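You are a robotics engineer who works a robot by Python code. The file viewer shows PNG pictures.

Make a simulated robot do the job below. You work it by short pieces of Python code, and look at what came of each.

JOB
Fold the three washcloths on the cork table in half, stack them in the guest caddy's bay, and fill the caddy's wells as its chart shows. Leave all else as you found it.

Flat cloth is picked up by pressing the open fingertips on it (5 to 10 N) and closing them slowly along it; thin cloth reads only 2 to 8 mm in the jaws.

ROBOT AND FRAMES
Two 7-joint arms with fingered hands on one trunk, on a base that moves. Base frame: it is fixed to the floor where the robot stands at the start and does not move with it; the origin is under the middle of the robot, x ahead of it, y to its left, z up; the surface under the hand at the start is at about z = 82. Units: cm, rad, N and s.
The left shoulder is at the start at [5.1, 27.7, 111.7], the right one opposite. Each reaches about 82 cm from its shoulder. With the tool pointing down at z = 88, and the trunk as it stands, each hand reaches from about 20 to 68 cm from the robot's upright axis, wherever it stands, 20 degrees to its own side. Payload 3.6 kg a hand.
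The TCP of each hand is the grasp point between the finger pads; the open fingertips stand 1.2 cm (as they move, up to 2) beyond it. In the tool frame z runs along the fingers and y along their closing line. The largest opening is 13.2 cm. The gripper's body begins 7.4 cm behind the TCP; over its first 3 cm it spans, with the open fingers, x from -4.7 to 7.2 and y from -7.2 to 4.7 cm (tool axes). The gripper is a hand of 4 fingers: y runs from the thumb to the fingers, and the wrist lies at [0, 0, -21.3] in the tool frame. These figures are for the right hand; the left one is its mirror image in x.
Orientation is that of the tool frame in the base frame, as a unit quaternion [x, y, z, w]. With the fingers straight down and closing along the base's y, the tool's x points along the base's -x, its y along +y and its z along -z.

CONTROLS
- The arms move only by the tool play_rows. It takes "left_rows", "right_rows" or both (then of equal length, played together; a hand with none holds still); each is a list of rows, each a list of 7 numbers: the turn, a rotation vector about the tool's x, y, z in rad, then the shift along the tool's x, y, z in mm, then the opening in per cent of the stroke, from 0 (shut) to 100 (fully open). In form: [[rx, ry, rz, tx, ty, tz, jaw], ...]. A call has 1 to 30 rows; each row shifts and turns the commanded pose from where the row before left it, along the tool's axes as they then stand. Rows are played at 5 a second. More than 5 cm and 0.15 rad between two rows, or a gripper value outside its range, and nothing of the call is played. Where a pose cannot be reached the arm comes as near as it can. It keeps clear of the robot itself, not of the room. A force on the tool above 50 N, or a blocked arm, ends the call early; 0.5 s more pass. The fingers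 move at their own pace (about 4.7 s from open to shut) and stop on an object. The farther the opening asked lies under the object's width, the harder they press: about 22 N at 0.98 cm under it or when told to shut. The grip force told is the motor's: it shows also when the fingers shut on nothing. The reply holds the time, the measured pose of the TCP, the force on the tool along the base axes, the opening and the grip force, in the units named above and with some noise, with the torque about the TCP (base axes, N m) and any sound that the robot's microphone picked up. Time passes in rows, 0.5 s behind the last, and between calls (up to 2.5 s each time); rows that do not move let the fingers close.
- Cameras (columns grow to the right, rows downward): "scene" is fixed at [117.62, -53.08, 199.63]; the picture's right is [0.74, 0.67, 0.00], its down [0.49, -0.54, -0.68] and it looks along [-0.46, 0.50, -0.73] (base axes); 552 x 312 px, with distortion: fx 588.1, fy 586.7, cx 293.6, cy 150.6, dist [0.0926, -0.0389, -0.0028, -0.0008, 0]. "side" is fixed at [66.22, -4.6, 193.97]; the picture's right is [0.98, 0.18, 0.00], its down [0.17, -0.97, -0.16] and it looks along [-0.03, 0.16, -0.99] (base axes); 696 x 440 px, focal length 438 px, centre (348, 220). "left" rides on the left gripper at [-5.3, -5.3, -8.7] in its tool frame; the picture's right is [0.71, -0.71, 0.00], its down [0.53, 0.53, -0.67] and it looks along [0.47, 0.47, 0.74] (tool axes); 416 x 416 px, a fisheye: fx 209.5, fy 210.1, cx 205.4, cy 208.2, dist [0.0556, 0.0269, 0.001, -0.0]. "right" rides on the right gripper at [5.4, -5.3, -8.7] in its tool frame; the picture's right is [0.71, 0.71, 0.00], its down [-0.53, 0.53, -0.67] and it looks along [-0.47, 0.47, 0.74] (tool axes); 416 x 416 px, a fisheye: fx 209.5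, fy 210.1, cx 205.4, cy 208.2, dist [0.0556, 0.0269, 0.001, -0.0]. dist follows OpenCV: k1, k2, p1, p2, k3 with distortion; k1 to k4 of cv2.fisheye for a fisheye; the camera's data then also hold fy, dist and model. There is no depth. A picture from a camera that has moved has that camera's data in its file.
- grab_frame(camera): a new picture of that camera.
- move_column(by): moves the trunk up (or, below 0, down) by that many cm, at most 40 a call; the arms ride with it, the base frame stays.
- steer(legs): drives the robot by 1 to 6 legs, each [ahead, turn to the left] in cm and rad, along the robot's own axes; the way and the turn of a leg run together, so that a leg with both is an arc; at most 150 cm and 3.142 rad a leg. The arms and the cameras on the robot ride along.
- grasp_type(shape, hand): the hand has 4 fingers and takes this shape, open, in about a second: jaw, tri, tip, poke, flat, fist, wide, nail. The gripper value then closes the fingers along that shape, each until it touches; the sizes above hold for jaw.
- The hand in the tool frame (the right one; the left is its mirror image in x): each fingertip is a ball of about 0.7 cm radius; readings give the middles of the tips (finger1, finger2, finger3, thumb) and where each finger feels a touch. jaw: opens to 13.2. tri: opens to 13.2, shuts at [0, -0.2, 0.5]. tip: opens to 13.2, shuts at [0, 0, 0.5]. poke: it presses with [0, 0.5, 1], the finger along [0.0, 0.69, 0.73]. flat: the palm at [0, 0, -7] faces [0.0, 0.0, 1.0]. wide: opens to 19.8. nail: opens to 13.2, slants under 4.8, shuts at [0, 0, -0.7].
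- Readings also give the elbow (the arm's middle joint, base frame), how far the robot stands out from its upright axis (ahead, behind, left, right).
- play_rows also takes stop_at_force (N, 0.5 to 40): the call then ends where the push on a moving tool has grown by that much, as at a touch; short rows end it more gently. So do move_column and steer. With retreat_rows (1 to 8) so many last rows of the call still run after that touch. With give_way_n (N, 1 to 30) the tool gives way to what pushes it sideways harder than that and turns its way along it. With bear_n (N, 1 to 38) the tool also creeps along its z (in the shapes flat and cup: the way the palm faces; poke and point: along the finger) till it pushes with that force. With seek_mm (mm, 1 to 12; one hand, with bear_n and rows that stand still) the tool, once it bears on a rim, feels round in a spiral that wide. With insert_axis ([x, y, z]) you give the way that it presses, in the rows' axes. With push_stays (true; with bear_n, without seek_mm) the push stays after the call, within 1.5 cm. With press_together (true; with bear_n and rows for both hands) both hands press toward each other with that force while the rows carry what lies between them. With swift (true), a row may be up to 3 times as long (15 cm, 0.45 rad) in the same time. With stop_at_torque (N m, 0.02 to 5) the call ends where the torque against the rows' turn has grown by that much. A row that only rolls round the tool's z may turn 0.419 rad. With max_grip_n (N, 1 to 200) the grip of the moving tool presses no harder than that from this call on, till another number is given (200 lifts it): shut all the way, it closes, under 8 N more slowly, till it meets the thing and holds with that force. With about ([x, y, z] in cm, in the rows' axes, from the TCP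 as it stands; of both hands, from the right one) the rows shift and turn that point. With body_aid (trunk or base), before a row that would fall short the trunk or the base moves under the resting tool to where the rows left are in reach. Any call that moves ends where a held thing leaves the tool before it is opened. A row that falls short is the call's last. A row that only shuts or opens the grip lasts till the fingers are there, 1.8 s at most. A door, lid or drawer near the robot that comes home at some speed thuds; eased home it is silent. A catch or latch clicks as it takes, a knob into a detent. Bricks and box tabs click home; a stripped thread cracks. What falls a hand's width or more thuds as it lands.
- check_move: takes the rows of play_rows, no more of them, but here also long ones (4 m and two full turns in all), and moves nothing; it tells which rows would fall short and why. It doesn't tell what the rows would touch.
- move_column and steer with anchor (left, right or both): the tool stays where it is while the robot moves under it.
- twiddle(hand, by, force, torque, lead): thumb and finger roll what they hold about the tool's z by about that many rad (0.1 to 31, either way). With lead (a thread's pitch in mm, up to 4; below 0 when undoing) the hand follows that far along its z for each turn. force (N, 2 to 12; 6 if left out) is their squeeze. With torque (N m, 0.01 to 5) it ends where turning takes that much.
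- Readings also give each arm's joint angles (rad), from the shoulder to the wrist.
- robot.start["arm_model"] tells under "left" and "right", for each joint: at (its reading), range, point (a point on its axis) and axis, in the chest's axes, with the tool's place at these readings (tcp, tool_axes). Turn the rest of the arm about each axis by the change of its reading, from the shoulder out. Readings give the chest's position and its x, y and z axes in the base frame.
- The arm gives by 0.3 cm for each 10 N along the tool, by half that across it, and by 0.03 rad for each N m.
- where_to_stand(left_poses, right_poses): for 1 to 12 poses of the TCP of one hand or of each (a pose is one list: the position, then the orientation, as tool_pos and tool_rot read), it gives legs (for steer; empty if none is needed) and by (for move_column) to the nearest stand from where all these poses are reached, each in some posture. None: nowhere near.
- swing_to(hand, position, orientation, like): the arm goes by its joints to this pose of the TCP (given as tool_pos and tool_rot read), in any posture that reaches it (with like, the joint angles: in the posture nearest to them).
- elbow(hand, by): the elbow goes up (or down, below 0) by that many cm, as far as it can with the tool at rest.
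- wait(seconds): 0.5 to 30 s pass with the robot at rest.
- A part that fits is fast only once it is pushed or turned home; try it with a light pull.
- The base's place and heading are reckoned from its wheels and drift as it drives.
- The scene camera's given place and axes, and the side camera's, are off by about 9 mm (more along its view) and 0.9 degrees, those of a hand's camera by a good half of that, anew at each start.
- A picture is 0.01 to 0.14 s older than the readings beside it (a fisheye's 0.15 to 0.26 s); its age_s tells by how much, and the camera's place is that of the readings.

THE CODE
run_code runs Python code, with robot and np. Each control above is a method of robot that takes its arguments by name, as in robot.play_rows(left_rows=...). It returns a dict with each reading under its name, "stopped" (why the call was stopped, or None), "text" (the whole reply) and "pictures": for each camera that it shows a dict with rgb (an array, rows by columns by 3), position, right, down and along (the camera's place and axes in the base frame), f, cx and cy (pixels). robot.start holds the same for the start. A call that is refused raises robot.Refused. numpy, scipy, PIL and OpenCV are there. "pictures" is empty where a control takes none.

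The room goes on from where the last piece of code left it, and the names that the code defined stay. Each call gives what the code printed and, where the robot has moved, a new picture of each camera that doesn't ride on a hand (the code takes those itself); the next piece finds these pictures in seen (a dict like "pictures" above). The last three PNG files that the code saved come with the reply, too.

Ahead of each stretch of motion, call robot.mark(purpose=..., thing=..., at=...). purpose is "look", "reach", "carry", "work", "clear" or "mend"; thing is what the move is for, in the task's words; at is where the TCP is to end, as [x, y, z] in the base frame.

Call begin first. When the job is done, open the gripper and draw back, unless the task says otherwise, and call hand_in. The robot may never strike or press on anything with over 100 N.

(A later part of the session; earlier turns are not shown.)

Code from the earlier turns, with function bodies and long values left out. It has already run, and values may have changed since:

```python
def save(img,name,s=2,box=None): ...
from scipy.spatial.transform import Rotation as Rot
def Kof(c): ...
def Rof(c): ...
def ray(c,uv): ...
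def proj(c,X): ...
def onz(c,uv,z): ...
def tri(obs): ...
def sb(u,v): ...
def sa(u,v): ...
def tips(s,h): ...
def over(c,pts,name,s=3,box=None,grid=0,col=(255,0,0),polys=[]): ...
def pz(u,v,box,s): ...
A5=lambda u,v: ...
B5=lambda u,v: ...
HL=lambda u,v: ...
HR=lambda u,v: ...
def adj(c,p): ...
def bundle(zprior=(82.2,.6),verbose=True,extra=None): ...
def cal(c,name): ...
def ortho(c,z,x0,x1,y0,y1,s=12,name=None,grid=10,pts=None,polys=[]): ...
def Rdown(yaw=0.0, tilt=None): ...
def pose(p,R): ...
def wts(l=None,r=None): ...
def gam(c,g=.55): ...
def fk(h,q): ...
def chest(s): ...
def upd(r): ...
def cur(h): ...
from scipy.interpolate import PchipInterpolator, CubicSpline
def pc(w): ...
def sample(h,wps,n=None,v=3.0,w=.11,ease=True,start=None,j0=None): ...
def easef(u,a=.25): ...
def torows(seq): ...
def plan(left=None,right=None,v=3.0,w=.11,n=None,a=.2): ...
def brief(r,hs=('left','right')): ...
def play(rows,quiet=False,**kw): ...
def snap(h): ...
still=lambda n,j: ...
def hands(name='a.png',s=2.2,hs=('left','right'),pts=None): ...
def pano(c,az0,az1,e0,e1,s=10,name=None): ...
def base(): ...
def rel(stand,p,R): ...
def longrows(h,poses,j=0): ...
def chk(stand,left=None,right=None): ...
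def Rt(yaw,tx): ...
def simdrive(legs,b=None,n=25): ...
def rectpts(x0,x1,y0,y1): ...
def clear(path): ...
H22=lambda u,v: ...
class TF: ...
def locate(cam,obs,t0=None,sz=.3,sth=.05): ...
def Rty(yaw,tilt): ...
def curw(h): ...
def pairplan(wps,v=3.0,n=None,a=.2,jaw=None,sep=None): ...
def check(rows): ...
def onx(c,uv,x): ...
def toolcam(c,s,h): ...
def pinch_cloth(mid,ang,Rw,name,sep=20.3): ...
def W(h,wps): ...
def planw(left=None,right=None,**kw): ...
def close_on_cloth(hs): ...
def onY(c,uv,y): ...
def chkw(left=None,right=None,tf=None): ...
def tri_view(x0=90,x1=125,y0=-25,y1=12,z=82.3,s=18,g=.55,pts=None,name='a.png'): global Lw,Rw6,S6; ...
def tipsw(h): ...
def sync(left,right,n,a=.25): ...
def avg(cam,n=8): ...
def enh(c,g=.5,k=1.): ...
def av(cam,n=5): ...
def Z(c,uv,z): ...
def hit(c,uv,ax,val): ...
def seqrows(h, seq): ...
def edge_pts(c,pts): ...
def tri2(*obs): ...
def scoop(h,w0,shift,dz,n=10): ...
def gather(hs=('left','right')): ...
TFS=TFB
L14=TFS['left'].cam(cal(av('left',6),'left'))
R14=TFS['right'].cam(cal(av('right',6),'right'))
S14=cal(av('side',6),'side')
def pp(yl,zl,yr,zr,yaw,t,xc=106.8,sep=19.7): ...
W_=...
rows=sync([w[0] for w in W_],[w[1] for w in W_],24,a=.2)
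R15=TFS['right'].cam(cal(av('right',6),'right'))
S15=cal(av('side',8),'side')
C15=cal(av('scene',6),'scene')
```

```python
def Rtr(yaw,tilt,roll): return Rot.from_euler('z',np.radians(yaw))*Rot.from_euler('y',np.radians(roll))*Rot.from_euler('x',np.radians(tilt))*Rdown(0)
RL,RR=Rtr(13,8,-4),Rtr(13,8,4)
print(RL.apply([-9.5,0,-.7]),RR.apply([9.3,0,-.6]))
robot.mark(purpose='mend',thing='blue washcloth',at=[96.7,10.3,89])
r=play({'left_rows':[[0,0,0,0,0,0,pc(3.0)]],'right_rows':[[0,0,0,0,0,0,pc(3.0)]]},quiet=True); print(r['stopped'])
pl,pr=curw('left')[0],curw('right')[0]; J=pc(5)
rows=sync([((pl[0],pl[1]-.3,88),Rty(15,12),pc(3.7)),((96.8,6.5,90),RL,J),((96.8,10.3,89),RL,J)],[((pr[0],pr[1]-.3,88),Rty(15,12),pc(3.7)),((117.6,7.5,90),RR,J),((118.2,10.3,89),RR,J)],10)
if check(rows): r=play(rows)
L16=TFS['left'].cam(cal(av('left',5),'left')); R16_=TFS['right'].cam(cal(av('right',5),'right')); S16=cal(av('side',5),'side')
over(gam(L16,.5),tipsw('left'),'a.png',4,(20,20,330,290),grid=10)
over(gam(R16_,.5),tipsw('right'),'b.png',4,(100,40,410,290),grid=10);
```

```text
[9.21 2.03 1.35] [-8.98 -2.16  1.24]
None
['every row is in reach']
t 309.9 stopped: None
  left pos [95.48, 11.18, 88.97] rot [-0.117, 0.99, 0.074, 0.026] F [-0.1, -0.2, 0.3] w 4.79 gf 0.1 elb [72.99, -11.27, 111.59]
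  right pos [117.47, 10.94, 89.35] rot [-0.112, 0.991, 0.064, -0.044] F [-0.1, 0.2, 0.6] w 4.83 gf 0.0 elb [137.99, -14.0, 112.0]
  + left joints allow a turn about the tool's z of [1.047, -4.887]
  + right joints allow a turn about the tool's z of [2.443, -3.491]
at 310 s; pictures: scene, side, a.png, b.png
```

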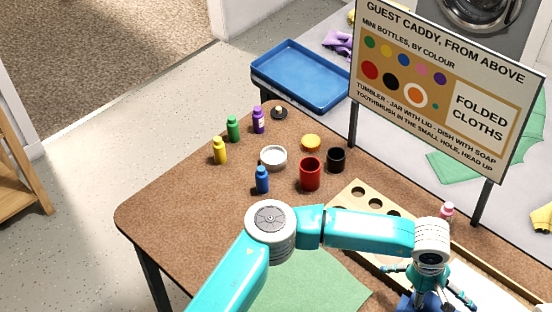

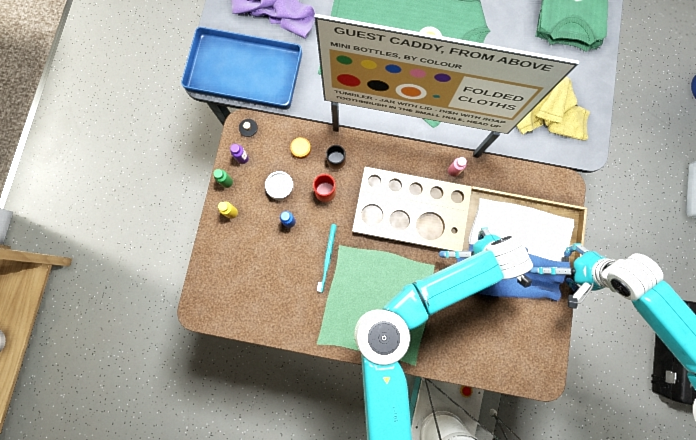

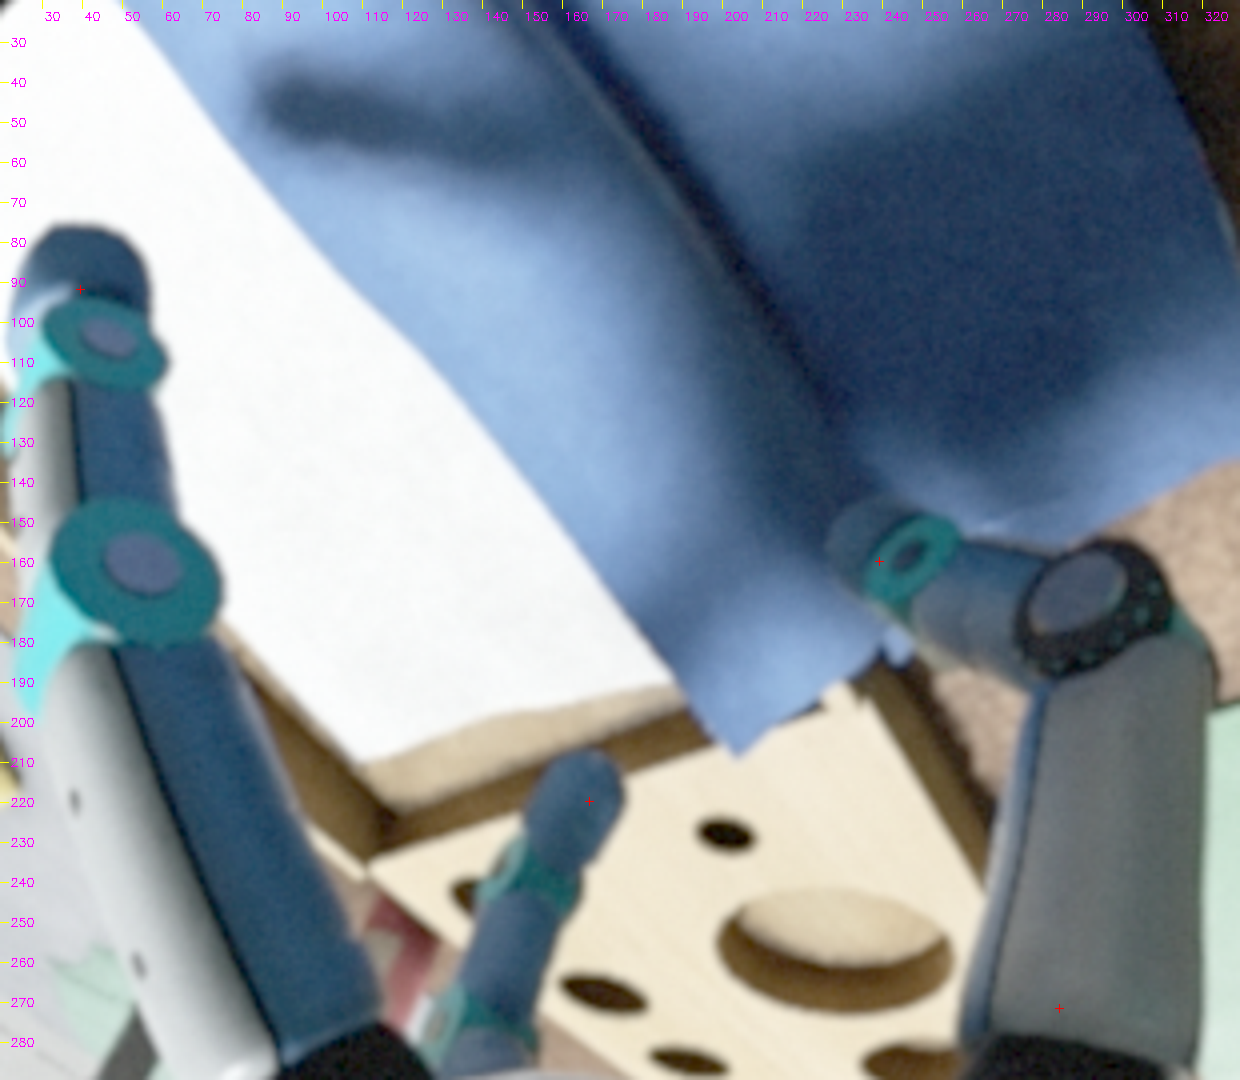

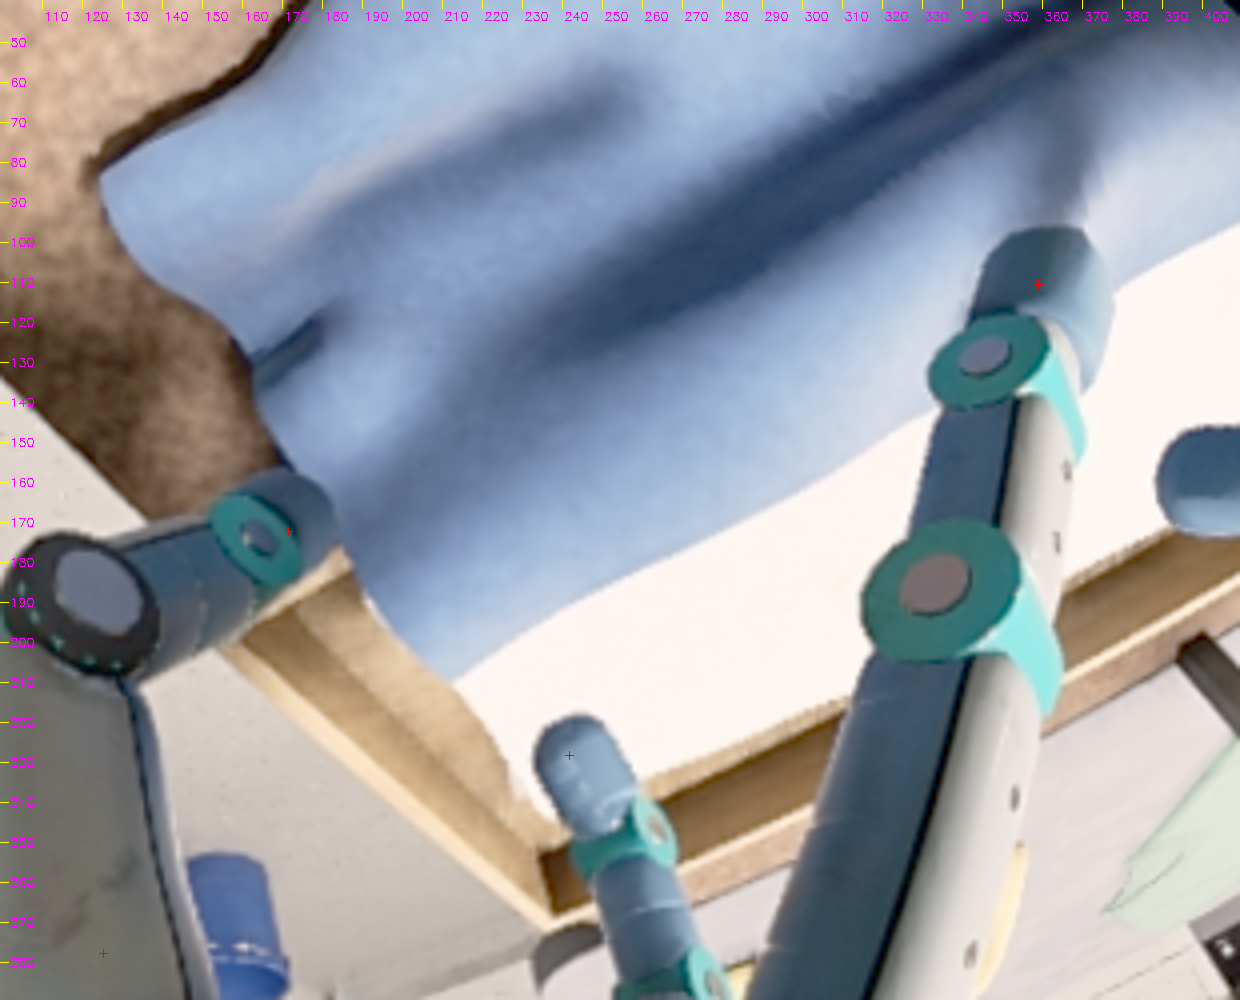

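```python
sp=proj(S15,np.array([[94.25,12.05,85.3],[118.85,12.5,85.3]]))
print('L',tri2((L16,(204,208.5)),(S15,sp[0])))
for z in(85.3,85.8,86.3,86.8): print(z,Z(L16,(204,208.5),z).round(2),Z(S15,sp[0],z).round(2),Z(L16,(170,165),z).round(2),'|',Z(R16_,(212.5,209.5),z).round(2),Z(S15,sp[1],z).round(2),Z(R16_,(240,191),z).round(2))
print('R wall corner',tri2((R15,(176,277)),(R16_,(154,202))), 'far',Z(R16_,(237,272),85.3).round(2))
print('R corner',tri2((R15,(228,286)),(R16_,(212.5,209.5))))
print('L wall end',Z(L16,(230,190),85.3).round(2),Z(L16,(224,194),85.3).round(2),'hole',Z(L16,(201,228),84.6).round(2))
ortho(gam(S16,1.0),85.3,88,124,-4,16,40,'a.png',1);
```

```text
L (array([94.01, 11.97, 86.47]), [0.12, 0.12])
85.3 [93.12 12.87 85.3 ] [94.25 12.05 85.3 ] [98.   12.85 85.3 ] | [119.43  14.11  85.3 ] [118.86  12.5   85.3 ] [116.61  13.75  85.3 ]
85.8 [93.51 12.54 85.8 ] [94.13 11.97 85.8 ] [98.19 12.52 85.8 ] | [119.25  13.62  85.8 ] [118.62  12.42  85.8 ] [116.54  13.28  85.8 ]
86.3 [93.9  12.21 86.3 ] [94.   11.89 86.3 ] [98.39 12.19 86.3 ] | [119.07  13.14  86.3 ] [118.38  12.34  86.3 ] [116.47  12.81  86.3 ]
86.8 [94.29 11.88 86.8 ] [93.87 11.81 86.8 ] [98.58 11.86 86.8 ] | [118.89  12.66  86.8 ] [118.14  12.25  86.8 ] [116.41  12.34  86.8 ]
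R wall corner (array([122.95,  10.46,  85.07]), [0.15, 0.15]) far [122.69  26.28  85.3 ]
R corner (array([119.2 ,  12.96,  86.42]), [0.19, 0.19])
L wall end [94.02  9.93 85.3 ] [93.86 10.54 85.3 ] hole [90.36 15.05 84.6 ]
at 310 s; pictures: a.png
```

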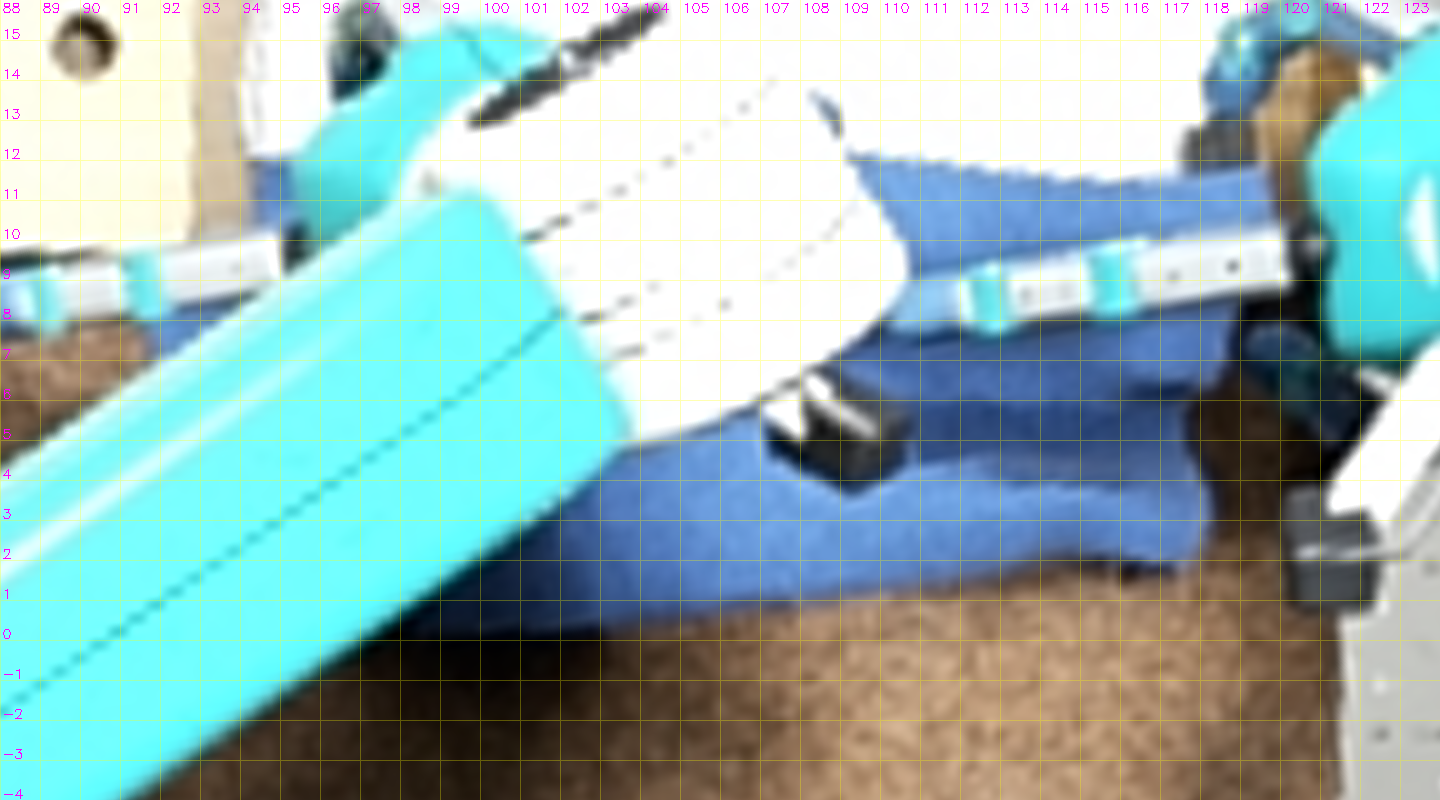

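```python
for z in(85.1,85.3): print(z,[Z(R16_,uv,z).round(2) for uv in[(165,192.5),(183,176.5),(167,197.5),(187,182)]],[Z(R15,uv,z).round(2) for uv in[(176,276.5),(209,264.5),(211,268)]])
def tcp_from_finger(f,R,w): return np.array(f)-R.apply([0,w/2+.7,.53])
tl=tcp_from_finger((96.0,13.35,85.35),RL,4.8); tr=tcp_from_finger((117.7,13.9,85.45),RR,4.8); print(tl,tr, tl+RL.apply([0,-3.1,.53]), tr+RR.apply([0,-3.1,.53]))
chkw(left=[(tl,RL),(tl+[0,-1,1],RL)],right=[(tr,RR),(tr+[0,-1,1],RR)])
```

```text
85.1 [array([121.47,  10.28,  85.1 ]), array([119.49,   9.92,  85.1 ]), array([121.67,  10.78,  85.1 ]), array([119.55,  10.52,  85.1 ])] [array([123.  ,  10.29,  85.1 ]), array([119.62,  10.17,  85.1 ]), array([119.84,  10.94,  85.1 ])]
85.3 [array([121.37,  10.15,  85.3 ]), array([119.42,   9.8 ,  85.3 ]), array([121.56,  10.64,  85.3 ]), array([119.48,  10.39,  85.3 ])] [array([122.72,   9.87,  85.3 ]), array([119.44,   9.76,  85.3 ]), array([119.65,  10.51,  85.3 ])]
[96.7  10.29 85.44] [118.41  10.84  85.54] [97.44  7.38 84.49] [119.02   7.9   84.59]
   ['every row is in reach']
at 310 s; pictures: scene, side
```

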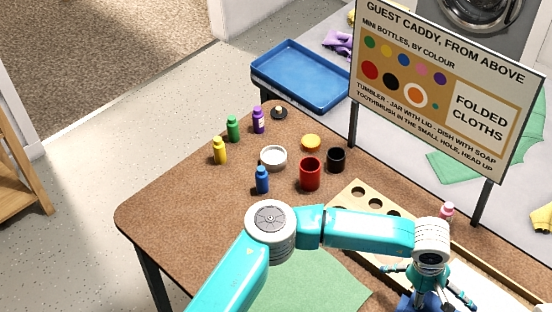

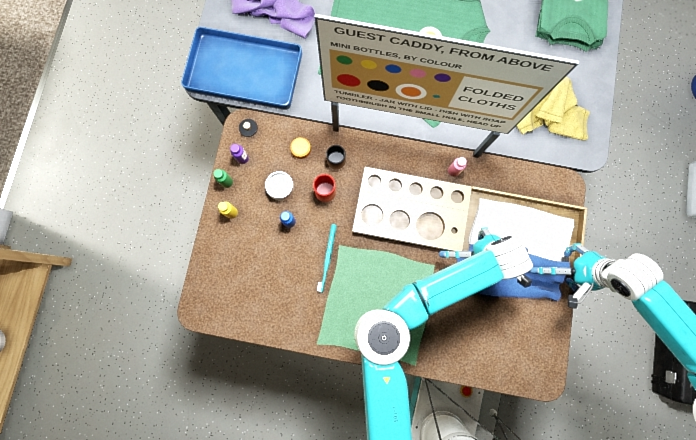

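```python
robot.mark(purpose='mend',thing='blue washcloth',at=[96.7,9.9,85.6])
tl=tcp_from_finger((96.0,13.3,85.6),RL,5.5); tr=tcp_from_finger((117.5,13.75,85.75),RR,5.5); J=pc(5.6)
rows=sync([(tl+[0,.15,1.7],RL,J),(tl,RL,J)],[(tr+[0,.15,1.7],RR,J),(tr,RR,J)],6)
r=play(rows); print(tipsw('left').round(2),tipsw('right').round(2))
L17=TFS['left'].cam(cal(av('left',4),'left')); R17=TFS['right'].cam(cal(av('right',4),'right'))
over(gam(L17,.5),tipsw('left'),'a.png',4,(20,40,330,310),grid=10)
over(gam(R17,.5),tipsw('right'),'b.png',4,(100,60,410,310),grid=10);
```

```text
t 311.6 stopped: None
  left pos [95.43, 10.82, 85.66] rot [-0.113, 0.991, 0.073, 0.026] F [0.0, 0.1, 0.5] w 5.39 gf 0.1 elb [72.91, -11.39, 109.92]
  right pos [117.57, 10.96, 86.05] rot [-0.111, 0.991, 0.064, -0.044] F [-0.2, 0.3, 0.5] w 5.35 gf 0.1 elb [137.8, -13.99, 110.6]
  + left joints allow a turn about the tool's z of [1.047, -5.411]
  + right joints allow a turn about the tool's z of [2.443, -3.491]
[[106.07  11.87  87.31]
 [ 95.99  13.4   85.66]
 [ 87.35   7.63  85.97]
 [ 97.57   6.77  84.64]] [[109.28   8.19  87.07]
 [117.42  13.77  85.62]
 [127.73  12.4   86.05]
 [118.96   7.16  84.67]]
at 312 s; pictures: scene, side, a.png, b.png
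```

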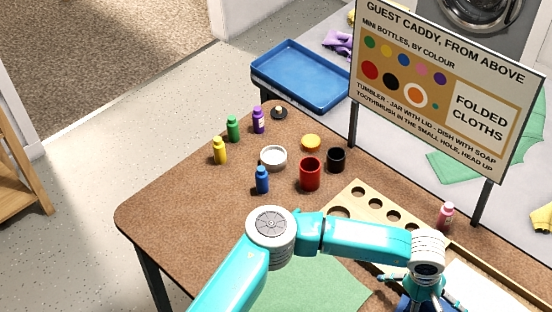

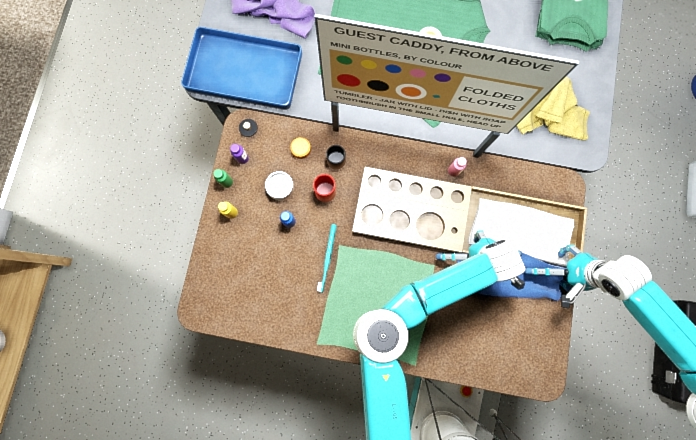

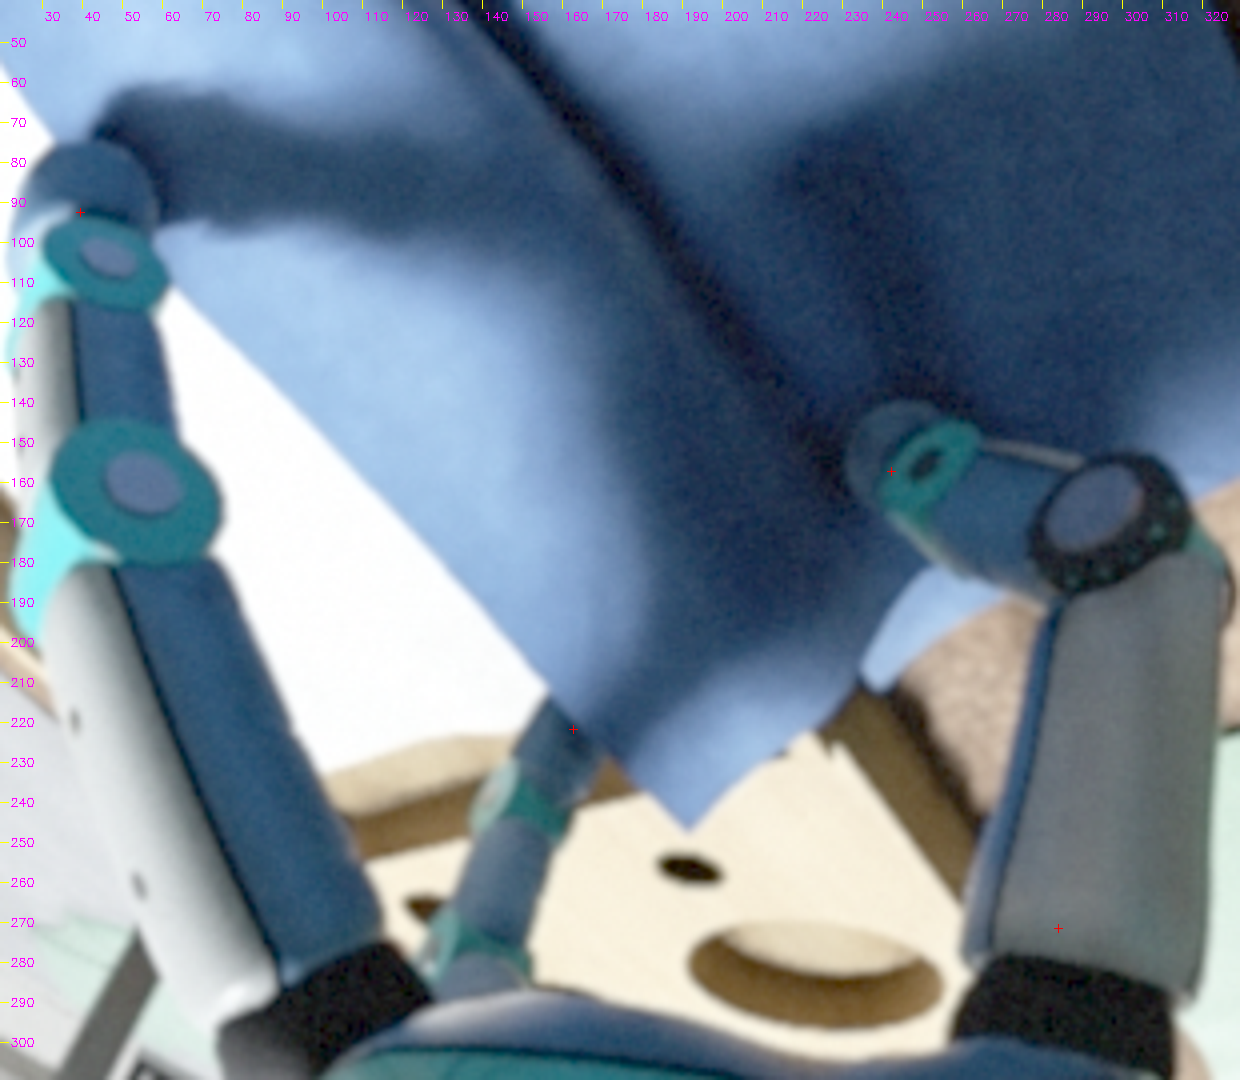

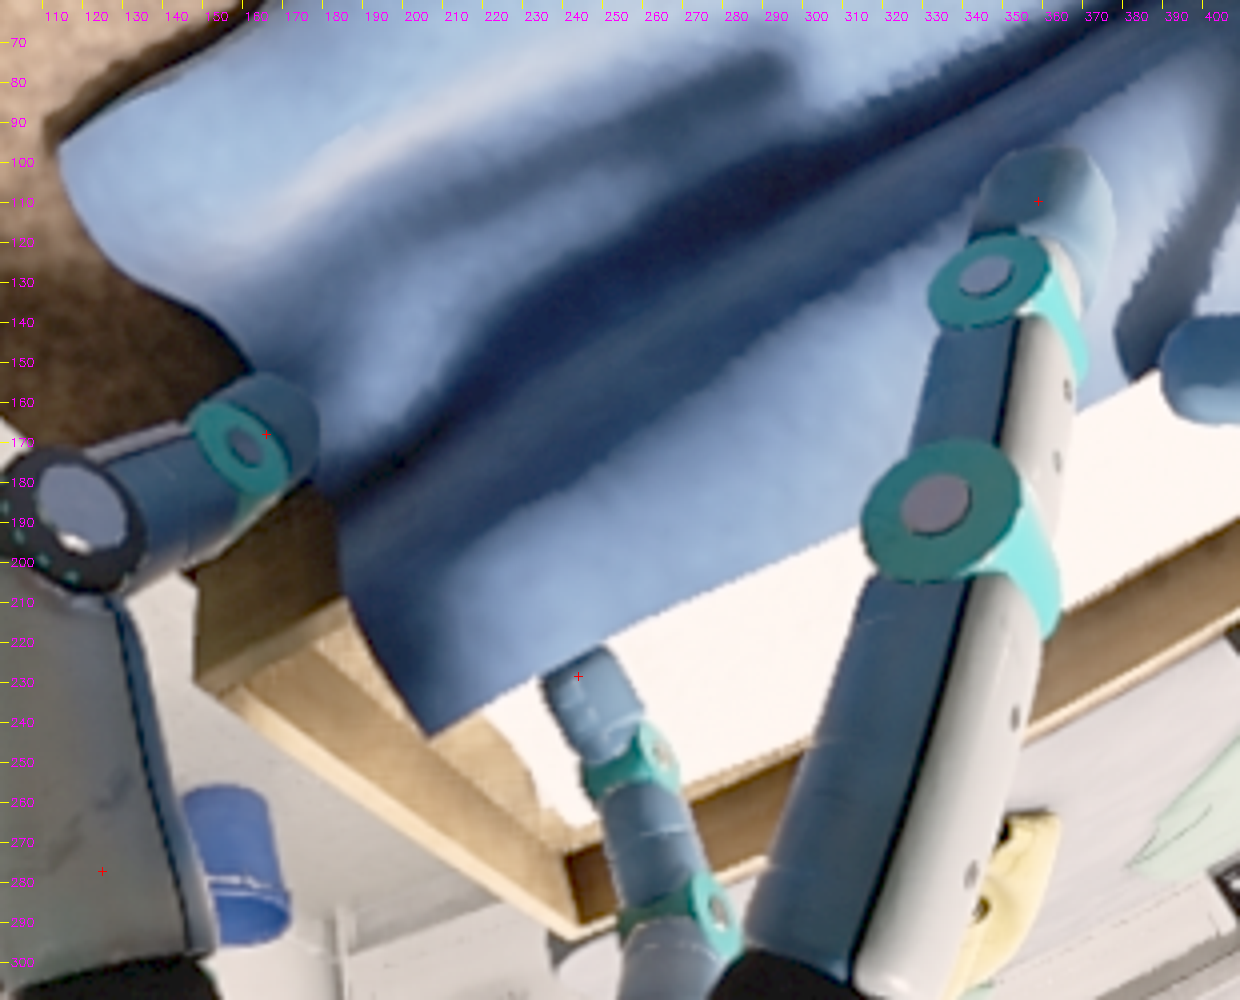

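```python
print(tri2((L16,(204,208.5)),(L17,(191.5,247))),tri2((R16_,(212.5,209.5)),(R17,(207,244))))
for z in(85.8,86.2,86.6): print(z,Z(L17,(163,220),z).round(2),Z(R17,(241,226),z).round(2),Z(R17,(207,244),z).round(2))
```

```text
(array([94.6 , 11.59, 87.22]), [0.02, 0.02]) (array([119.04,  11.82,  87.25]), [0.48, 0.48])
85.8 [96.26 13.11 85.8 ] [117.43  13.11  85.8 ] [120.2   13.23  85.8 ]
86.2 [96.56 12.7  86.2 ] [117.32  12.6   86.2 ] [119.96  12.72  86.2 ]
86.6 [96.86 12.29 86.6 ] [117.21  12.09  86.6 ] [119.72  12.21  86.6 ]
at 312 s; pictures: none, as the robot has not moved
```

```python
robot.mark(purpose='mend',thing='blue washcloth',at=[96.6,10.3,86.6])
n=13; ws=np.linspace(5.4,.2,n+1)[1:]; rows={}
for h,R,mid,end in(('left',RL,(96.3,11.95,85.8),(96.4,11.05,86.2)),('right',RR,(117.8,11.95,85.8),(117.9,11.0,86.2))):
    f0=tipsw(h)[1]; f=PchipInterpolator([0,4.5,8,13],np.array([f0,mid,end,end]))
    rows[h+'_rows']=seqrows(h,[(tcp_from_finger(f(i+1),R,w),R,pc(w)) for i,w in enumerate(ws)])+still(3,0)
if check(rows): r=play(rows); print(r['left_fingertips'],r['right_fingertips'])
ps=hands('a.png')
```

```text
['every row is in reach']
t 315.7 stopped: None
  left pos [95.24, 11.0, 86.63] rot [-0.117, 0.99, 0.075, 0.03] F [0.3, -0.4, 0.8] w 1.05 gf 21.9 elb [72.71, -11.41, 110.39]
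  right pos [117.42, 10.69, 86.95] rot [-0.108, 0.991, 0.066, -0.04] F [0.4, -1.3, 2.3] w 0.63 gf 22.0 elb [138.0, -14.0, 111.11]
  + left_mean force [0.21, -0.44, 0.76]
  + right_mean force [0.18, -1.37, 2.09]
  + left joints allow a turn about the tool's z of [1.047, -5.411]
  + right joints allow a turn about the tool's z of [2.443, -3.491]
[[-7.98, 0.04, 0.22], [-0.04, 0.43, 0.19], [7.79, 0.03, 0.31], [0.07, -0.73, 0.19]] [[8.37, -0.05, 0.11], [-0.01, 0.51, 0.33], [-8.43, 0.06, 0.02], [-0.07, -0.59, 0.29]]
at 316 s; pictures: scene, side, a.png
```

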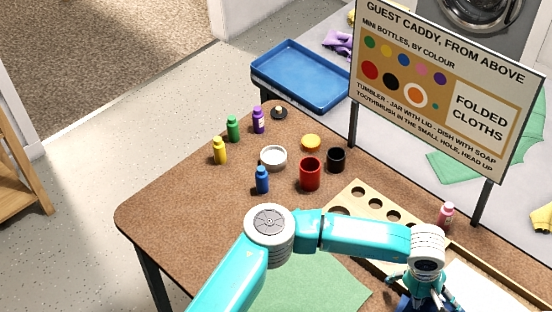

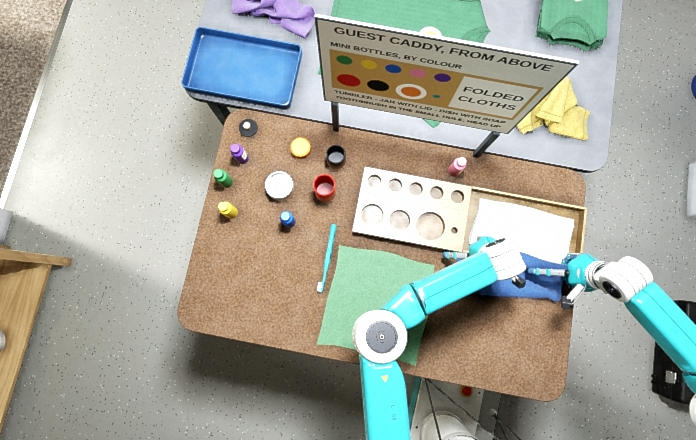

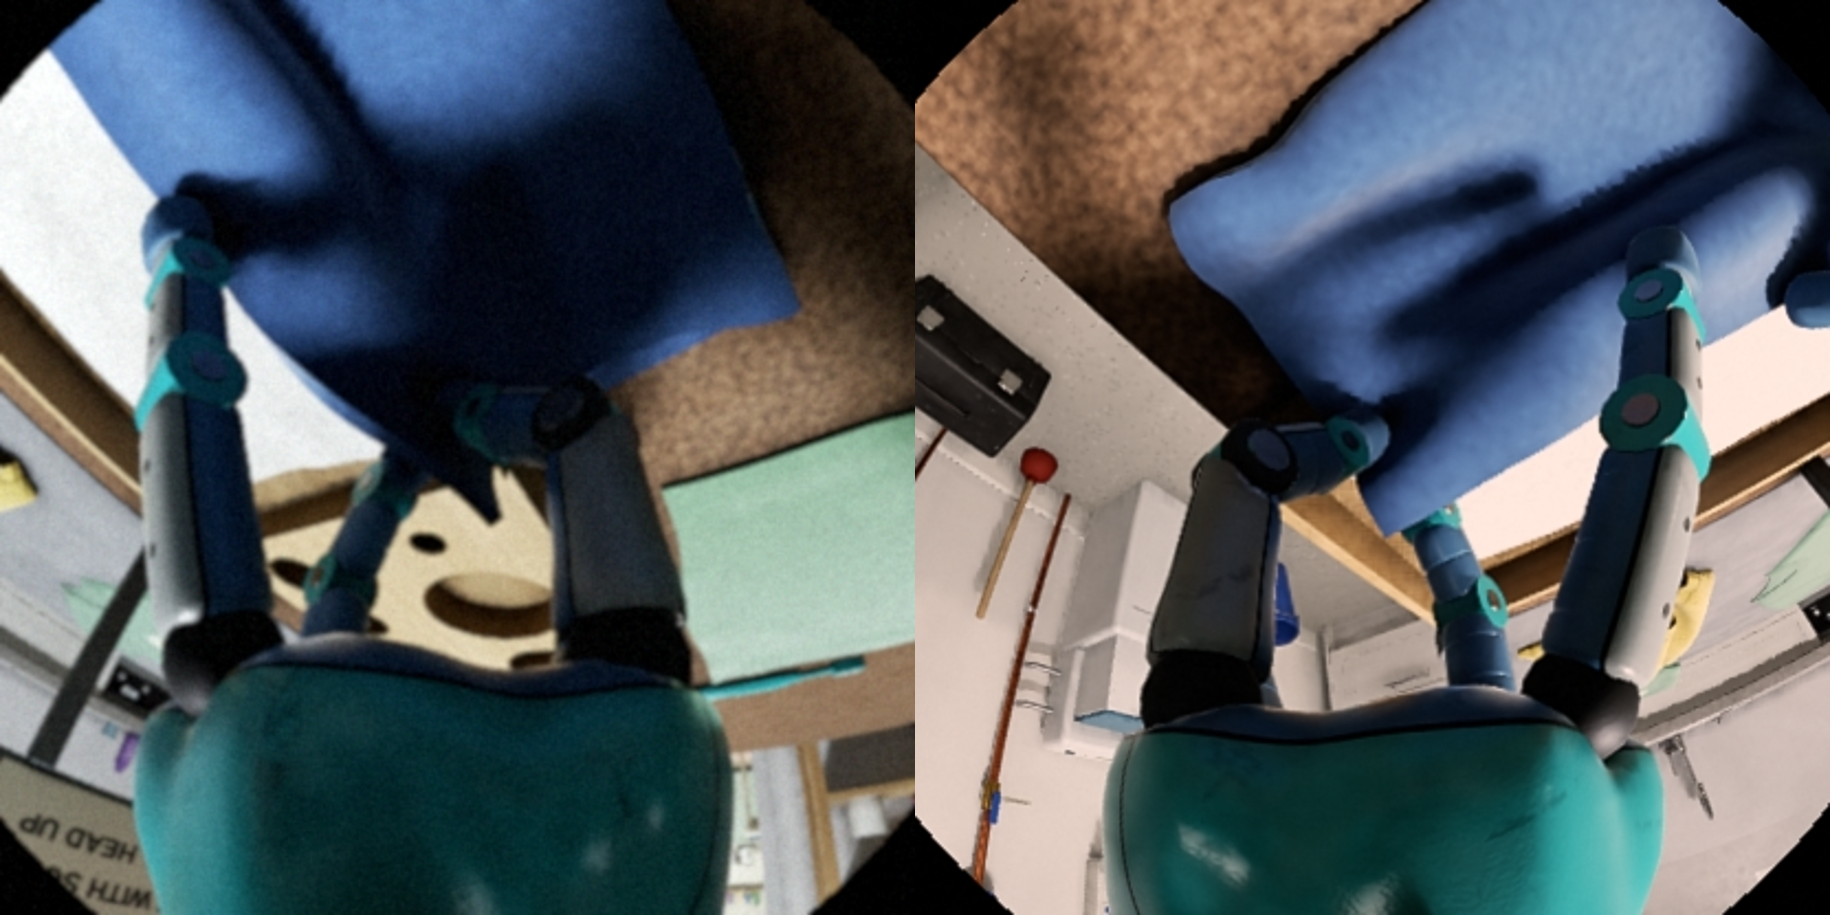

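```python
robot.mark(purpose='mend',thing='blue washcloth',at=[96.7,8.5,92])
rows=pairplan([((107.4,9.7,88.6),-.5,Rty(12,8),0),((107.4,8.3,92.5),-.7,Rty(9,9),0)],n=7)
if check(rows): r=play(rows); print(r['left_fingertips'],r['right_fingertips'])
ps=hands('a.png')
```

```text
['every row is in reach']
t 317.6 stopped: None
  left pos [95.27, 9.45, 92.54] rot [-0.08, 0.994, 0.077, -0.006] F [0.2, -0.2, 0.2] w 1.05 gf 22.5 elb [72.71, -11.39, 113.89]
  right pos [117.54, 8.82, 92.78] rot [-0.081, 0.994, 0.077, -0.007] F [0.1, 0.2, 0.7] w 0.63 gf 21.7 elb [139.3, -14.21, 114.89]
  + left joints allow a turn about the tool's z of [1.047, -4.887]
  + right joints allow a turn about the tool's z of [2.269, -3.665]
[[-7.98, 0.04, 0.22], [-0.04, 0.43, 0.19], [7.52, -0.06, 0.4], [0.07, -0.73, 0.19]] [[7.54, 0.08, 0.43], [0.04, 0.44, 0.33], [-8.43, 0.06, 0.02], [-0.07, -0.59, 0.29]]
at 318 s; pictures: scene, side, a.png
```

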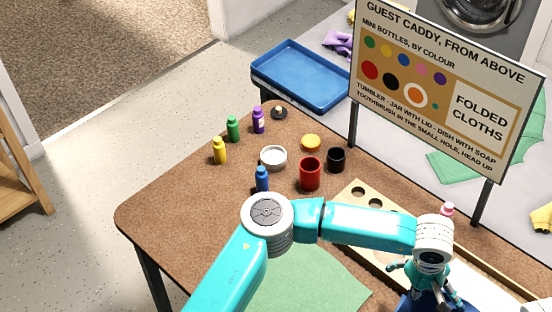

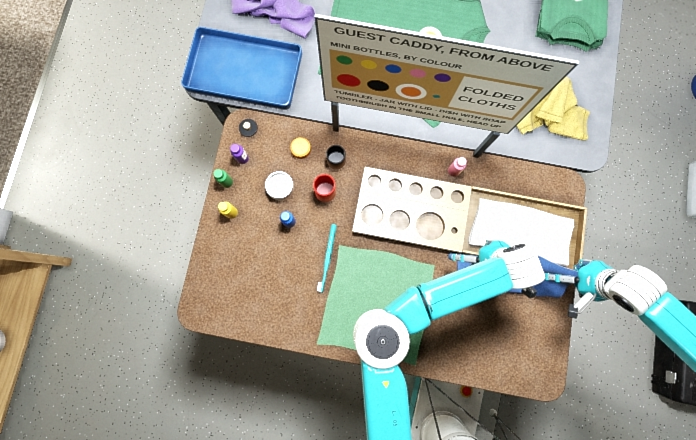

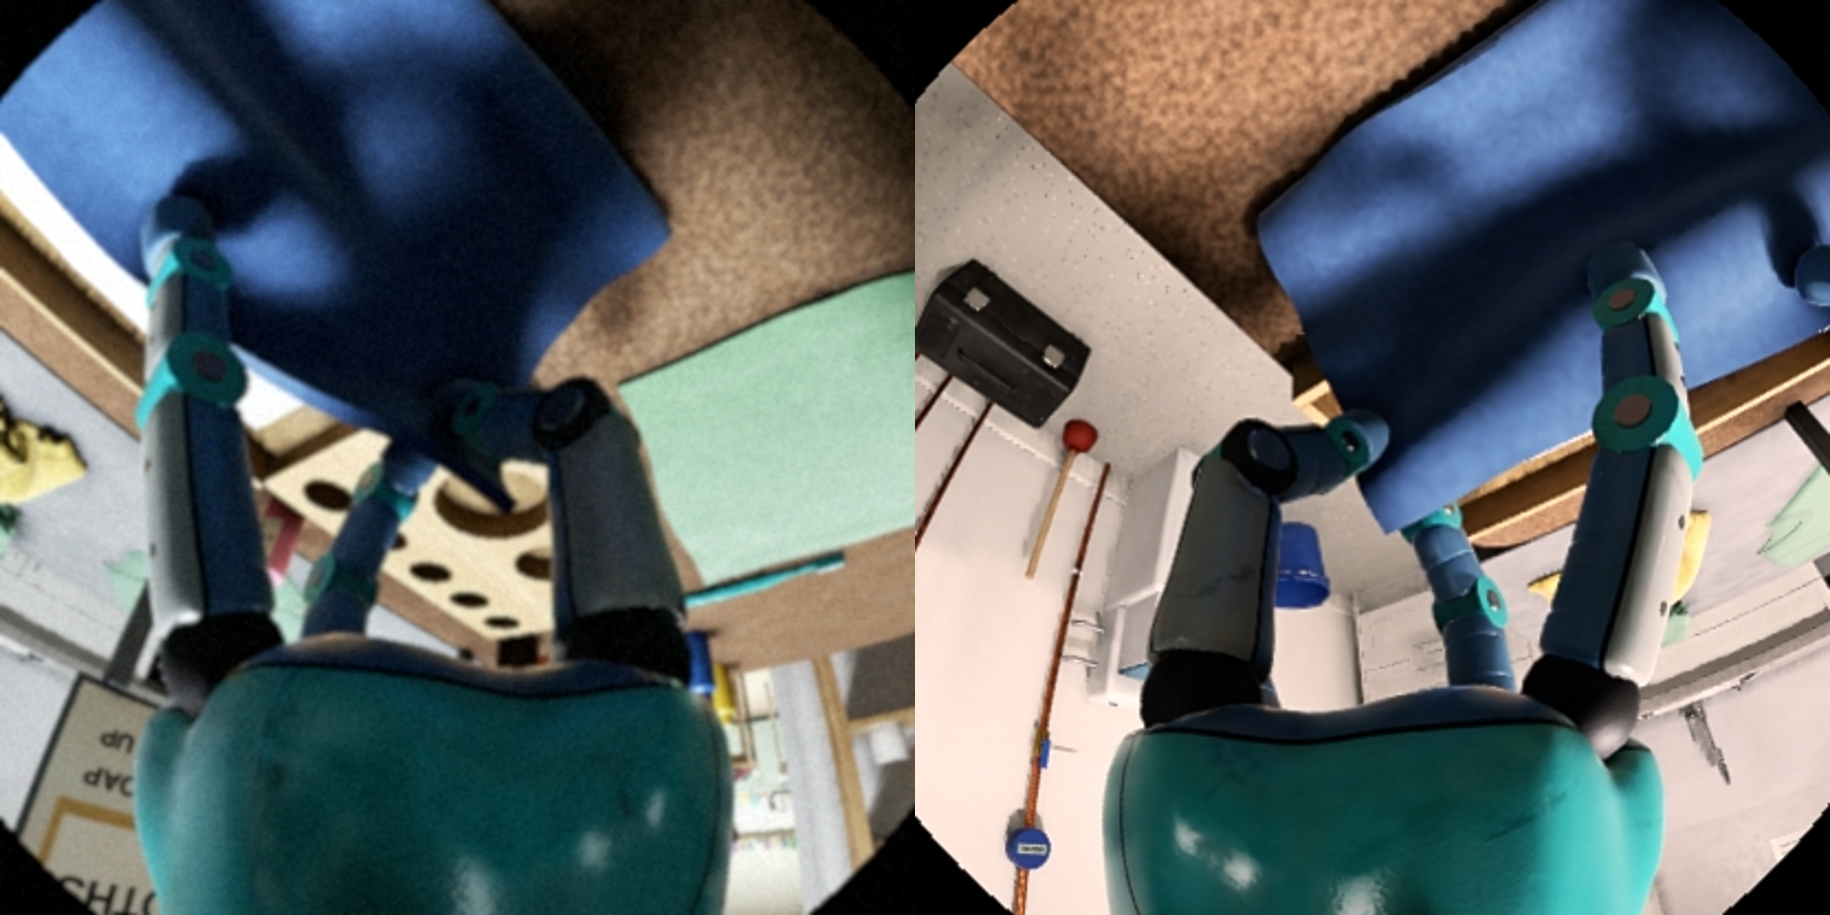

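```python
robot.mark(purpose='mend',thing='blue washcloth',at=[96.9,7.3,107.3])
print(np.linalg.norm(curw('left')[0]-curw('right')[0]))
rows=pairplan([((107.5,7.0,99),-.8,Rty(8,16),0),((107.6,7.0,107.3),-.9,Rty(7,26),0)],n=13,sep=21.3)
if check(rows): r=play(rows); print(r['left_fingertips'],r['right_fingertips'])
ps=hands('a.png')
```

```text
21.62260160110251
['every row is in reach']
t 320.7 stopped: None
  left pos [95.65, 8.05, 107.3] rot [-0.058, 0.973, 0.224, -0.015] F [0.1, 0.0, 0.2] w 1.01 gf 22.2 elb [71.12, -13.5, 121.52]
  right pos [117.53, 7.39, 107.56] rot [-0.057, 0.972, 0.226, -0.014] F [-0.4, -0.2, 1.0] w 0.63 gf 22.1 elb [143.4, -16.6, 123.32]
  + left joints allow a turn about the tool's z of [1.047, -4.887]
  + right joints allow a turn about the tool's z of [1.92, -4.014]
[[-8.05, -0.05, 0.17], [-0.04, 0.43, 0.19], [7.52, -0.06, 0.4], [0.07, -0.73, 0.19]] [[7.54, 0.08, 0.43], [0.04, 0.44, 0.33], [-8.43, 0.06, 0.02], [-0.07, -0.59, 0.29]]
at 323 s; pictures: scene, side, a.png
```

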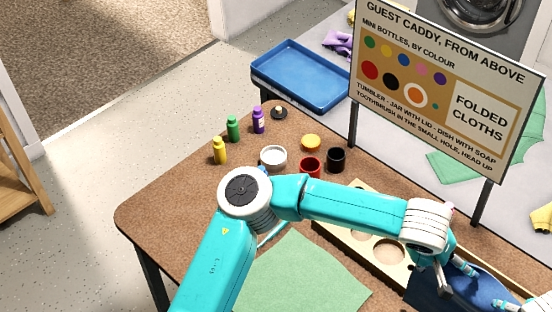

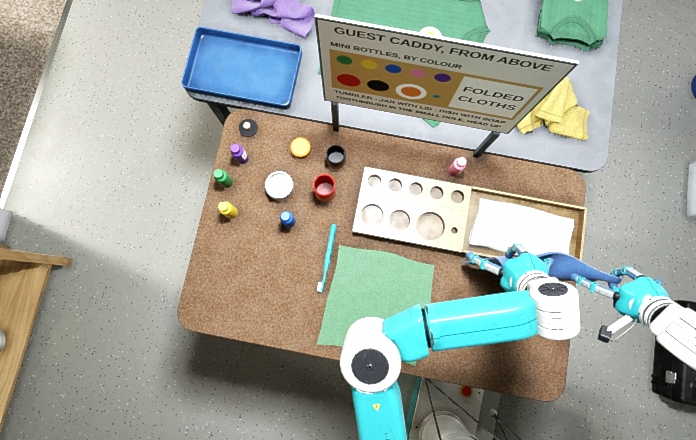

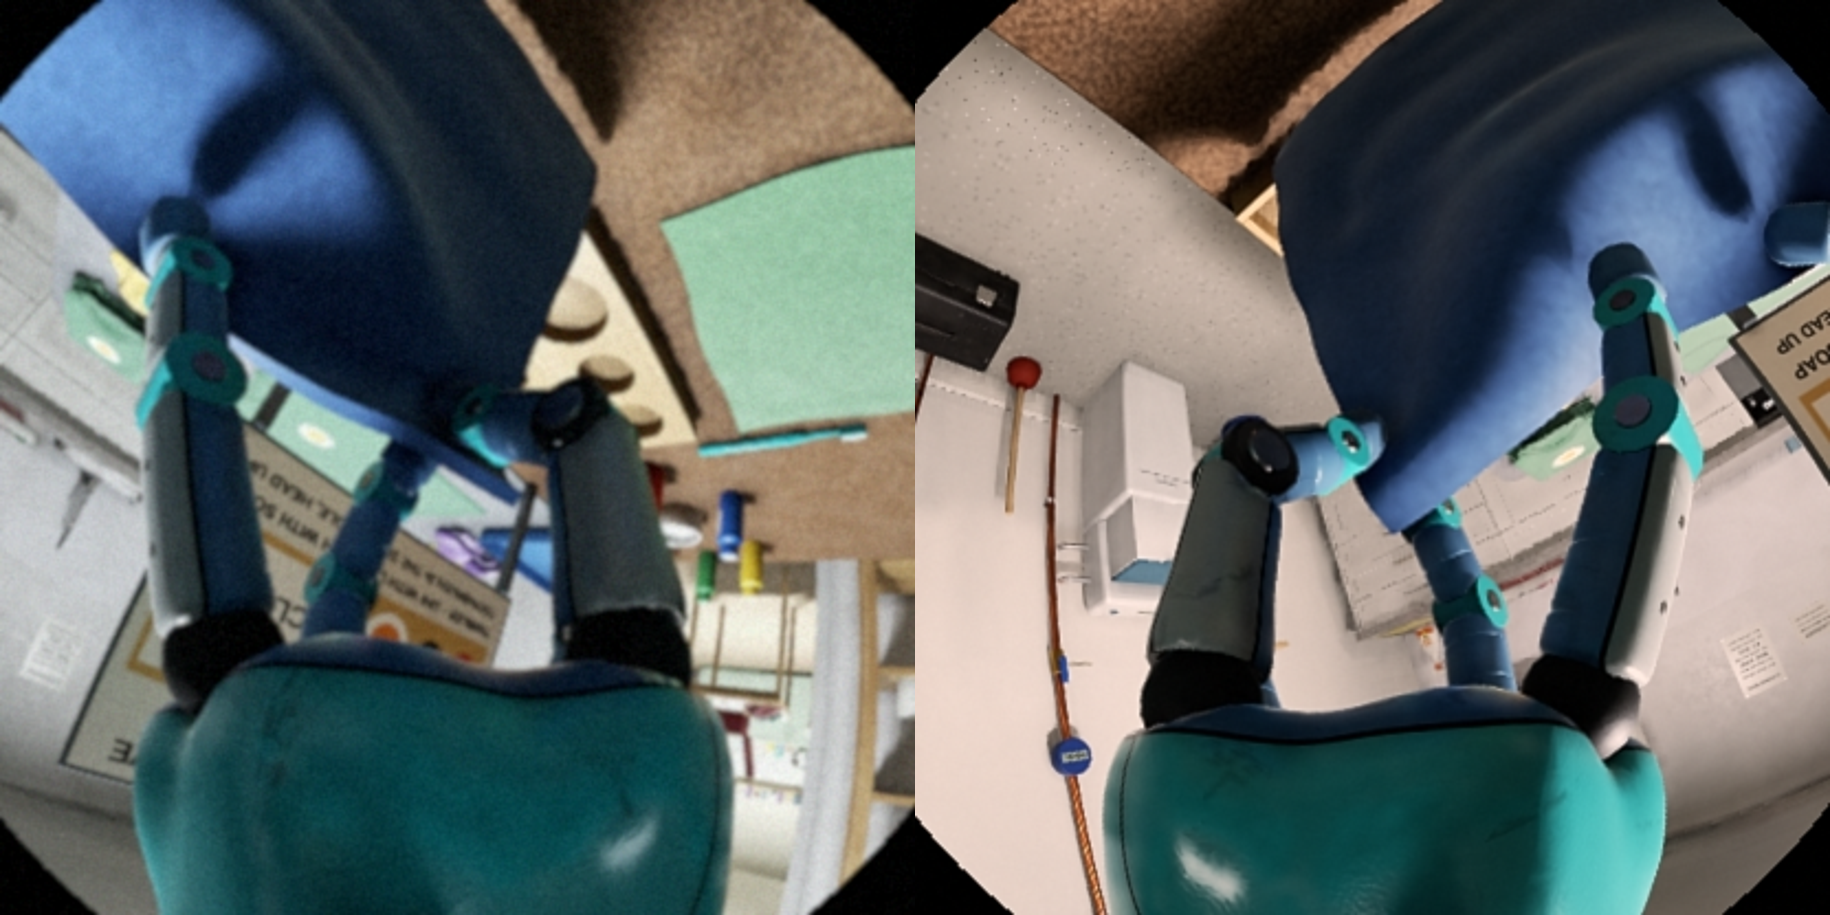

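```python
L18=TFS['left'].cam(cal(av('left',5),'left')); R18=TFS['right'].cam(cal(av('right',5),'right')); C18=cal(av('scene',6),'scene'); S18=cal(av('side',5),'side')
over(gam(L18,.45),tipsw('left'),'a.png',4,(100,0,330,260),grid=10)
over(gam(R18,.45),tipsw('right'),'b.png',4,(120,0,350,260),grid=10)
over(gam(C18,.7),None,'c.png',7,(380,230,552,312),grid=10);
print(tipsw('left').round(2),tipsw('right').round(2))
```

```text
[[104.99   8.14 107.1 ]
 [ 96.98   7.62 107.32]
 [ 89.52   6.37 106.94]
 [ 97.     6.57 106.81]] [[110.71   6.17 106.92]
 [118.13   7.32 107.16]
 [126.59   7.84 107.26]
 [118.35   6.4  106.74]]
at 323 s; pictures: a.png, b.png, c.png
```

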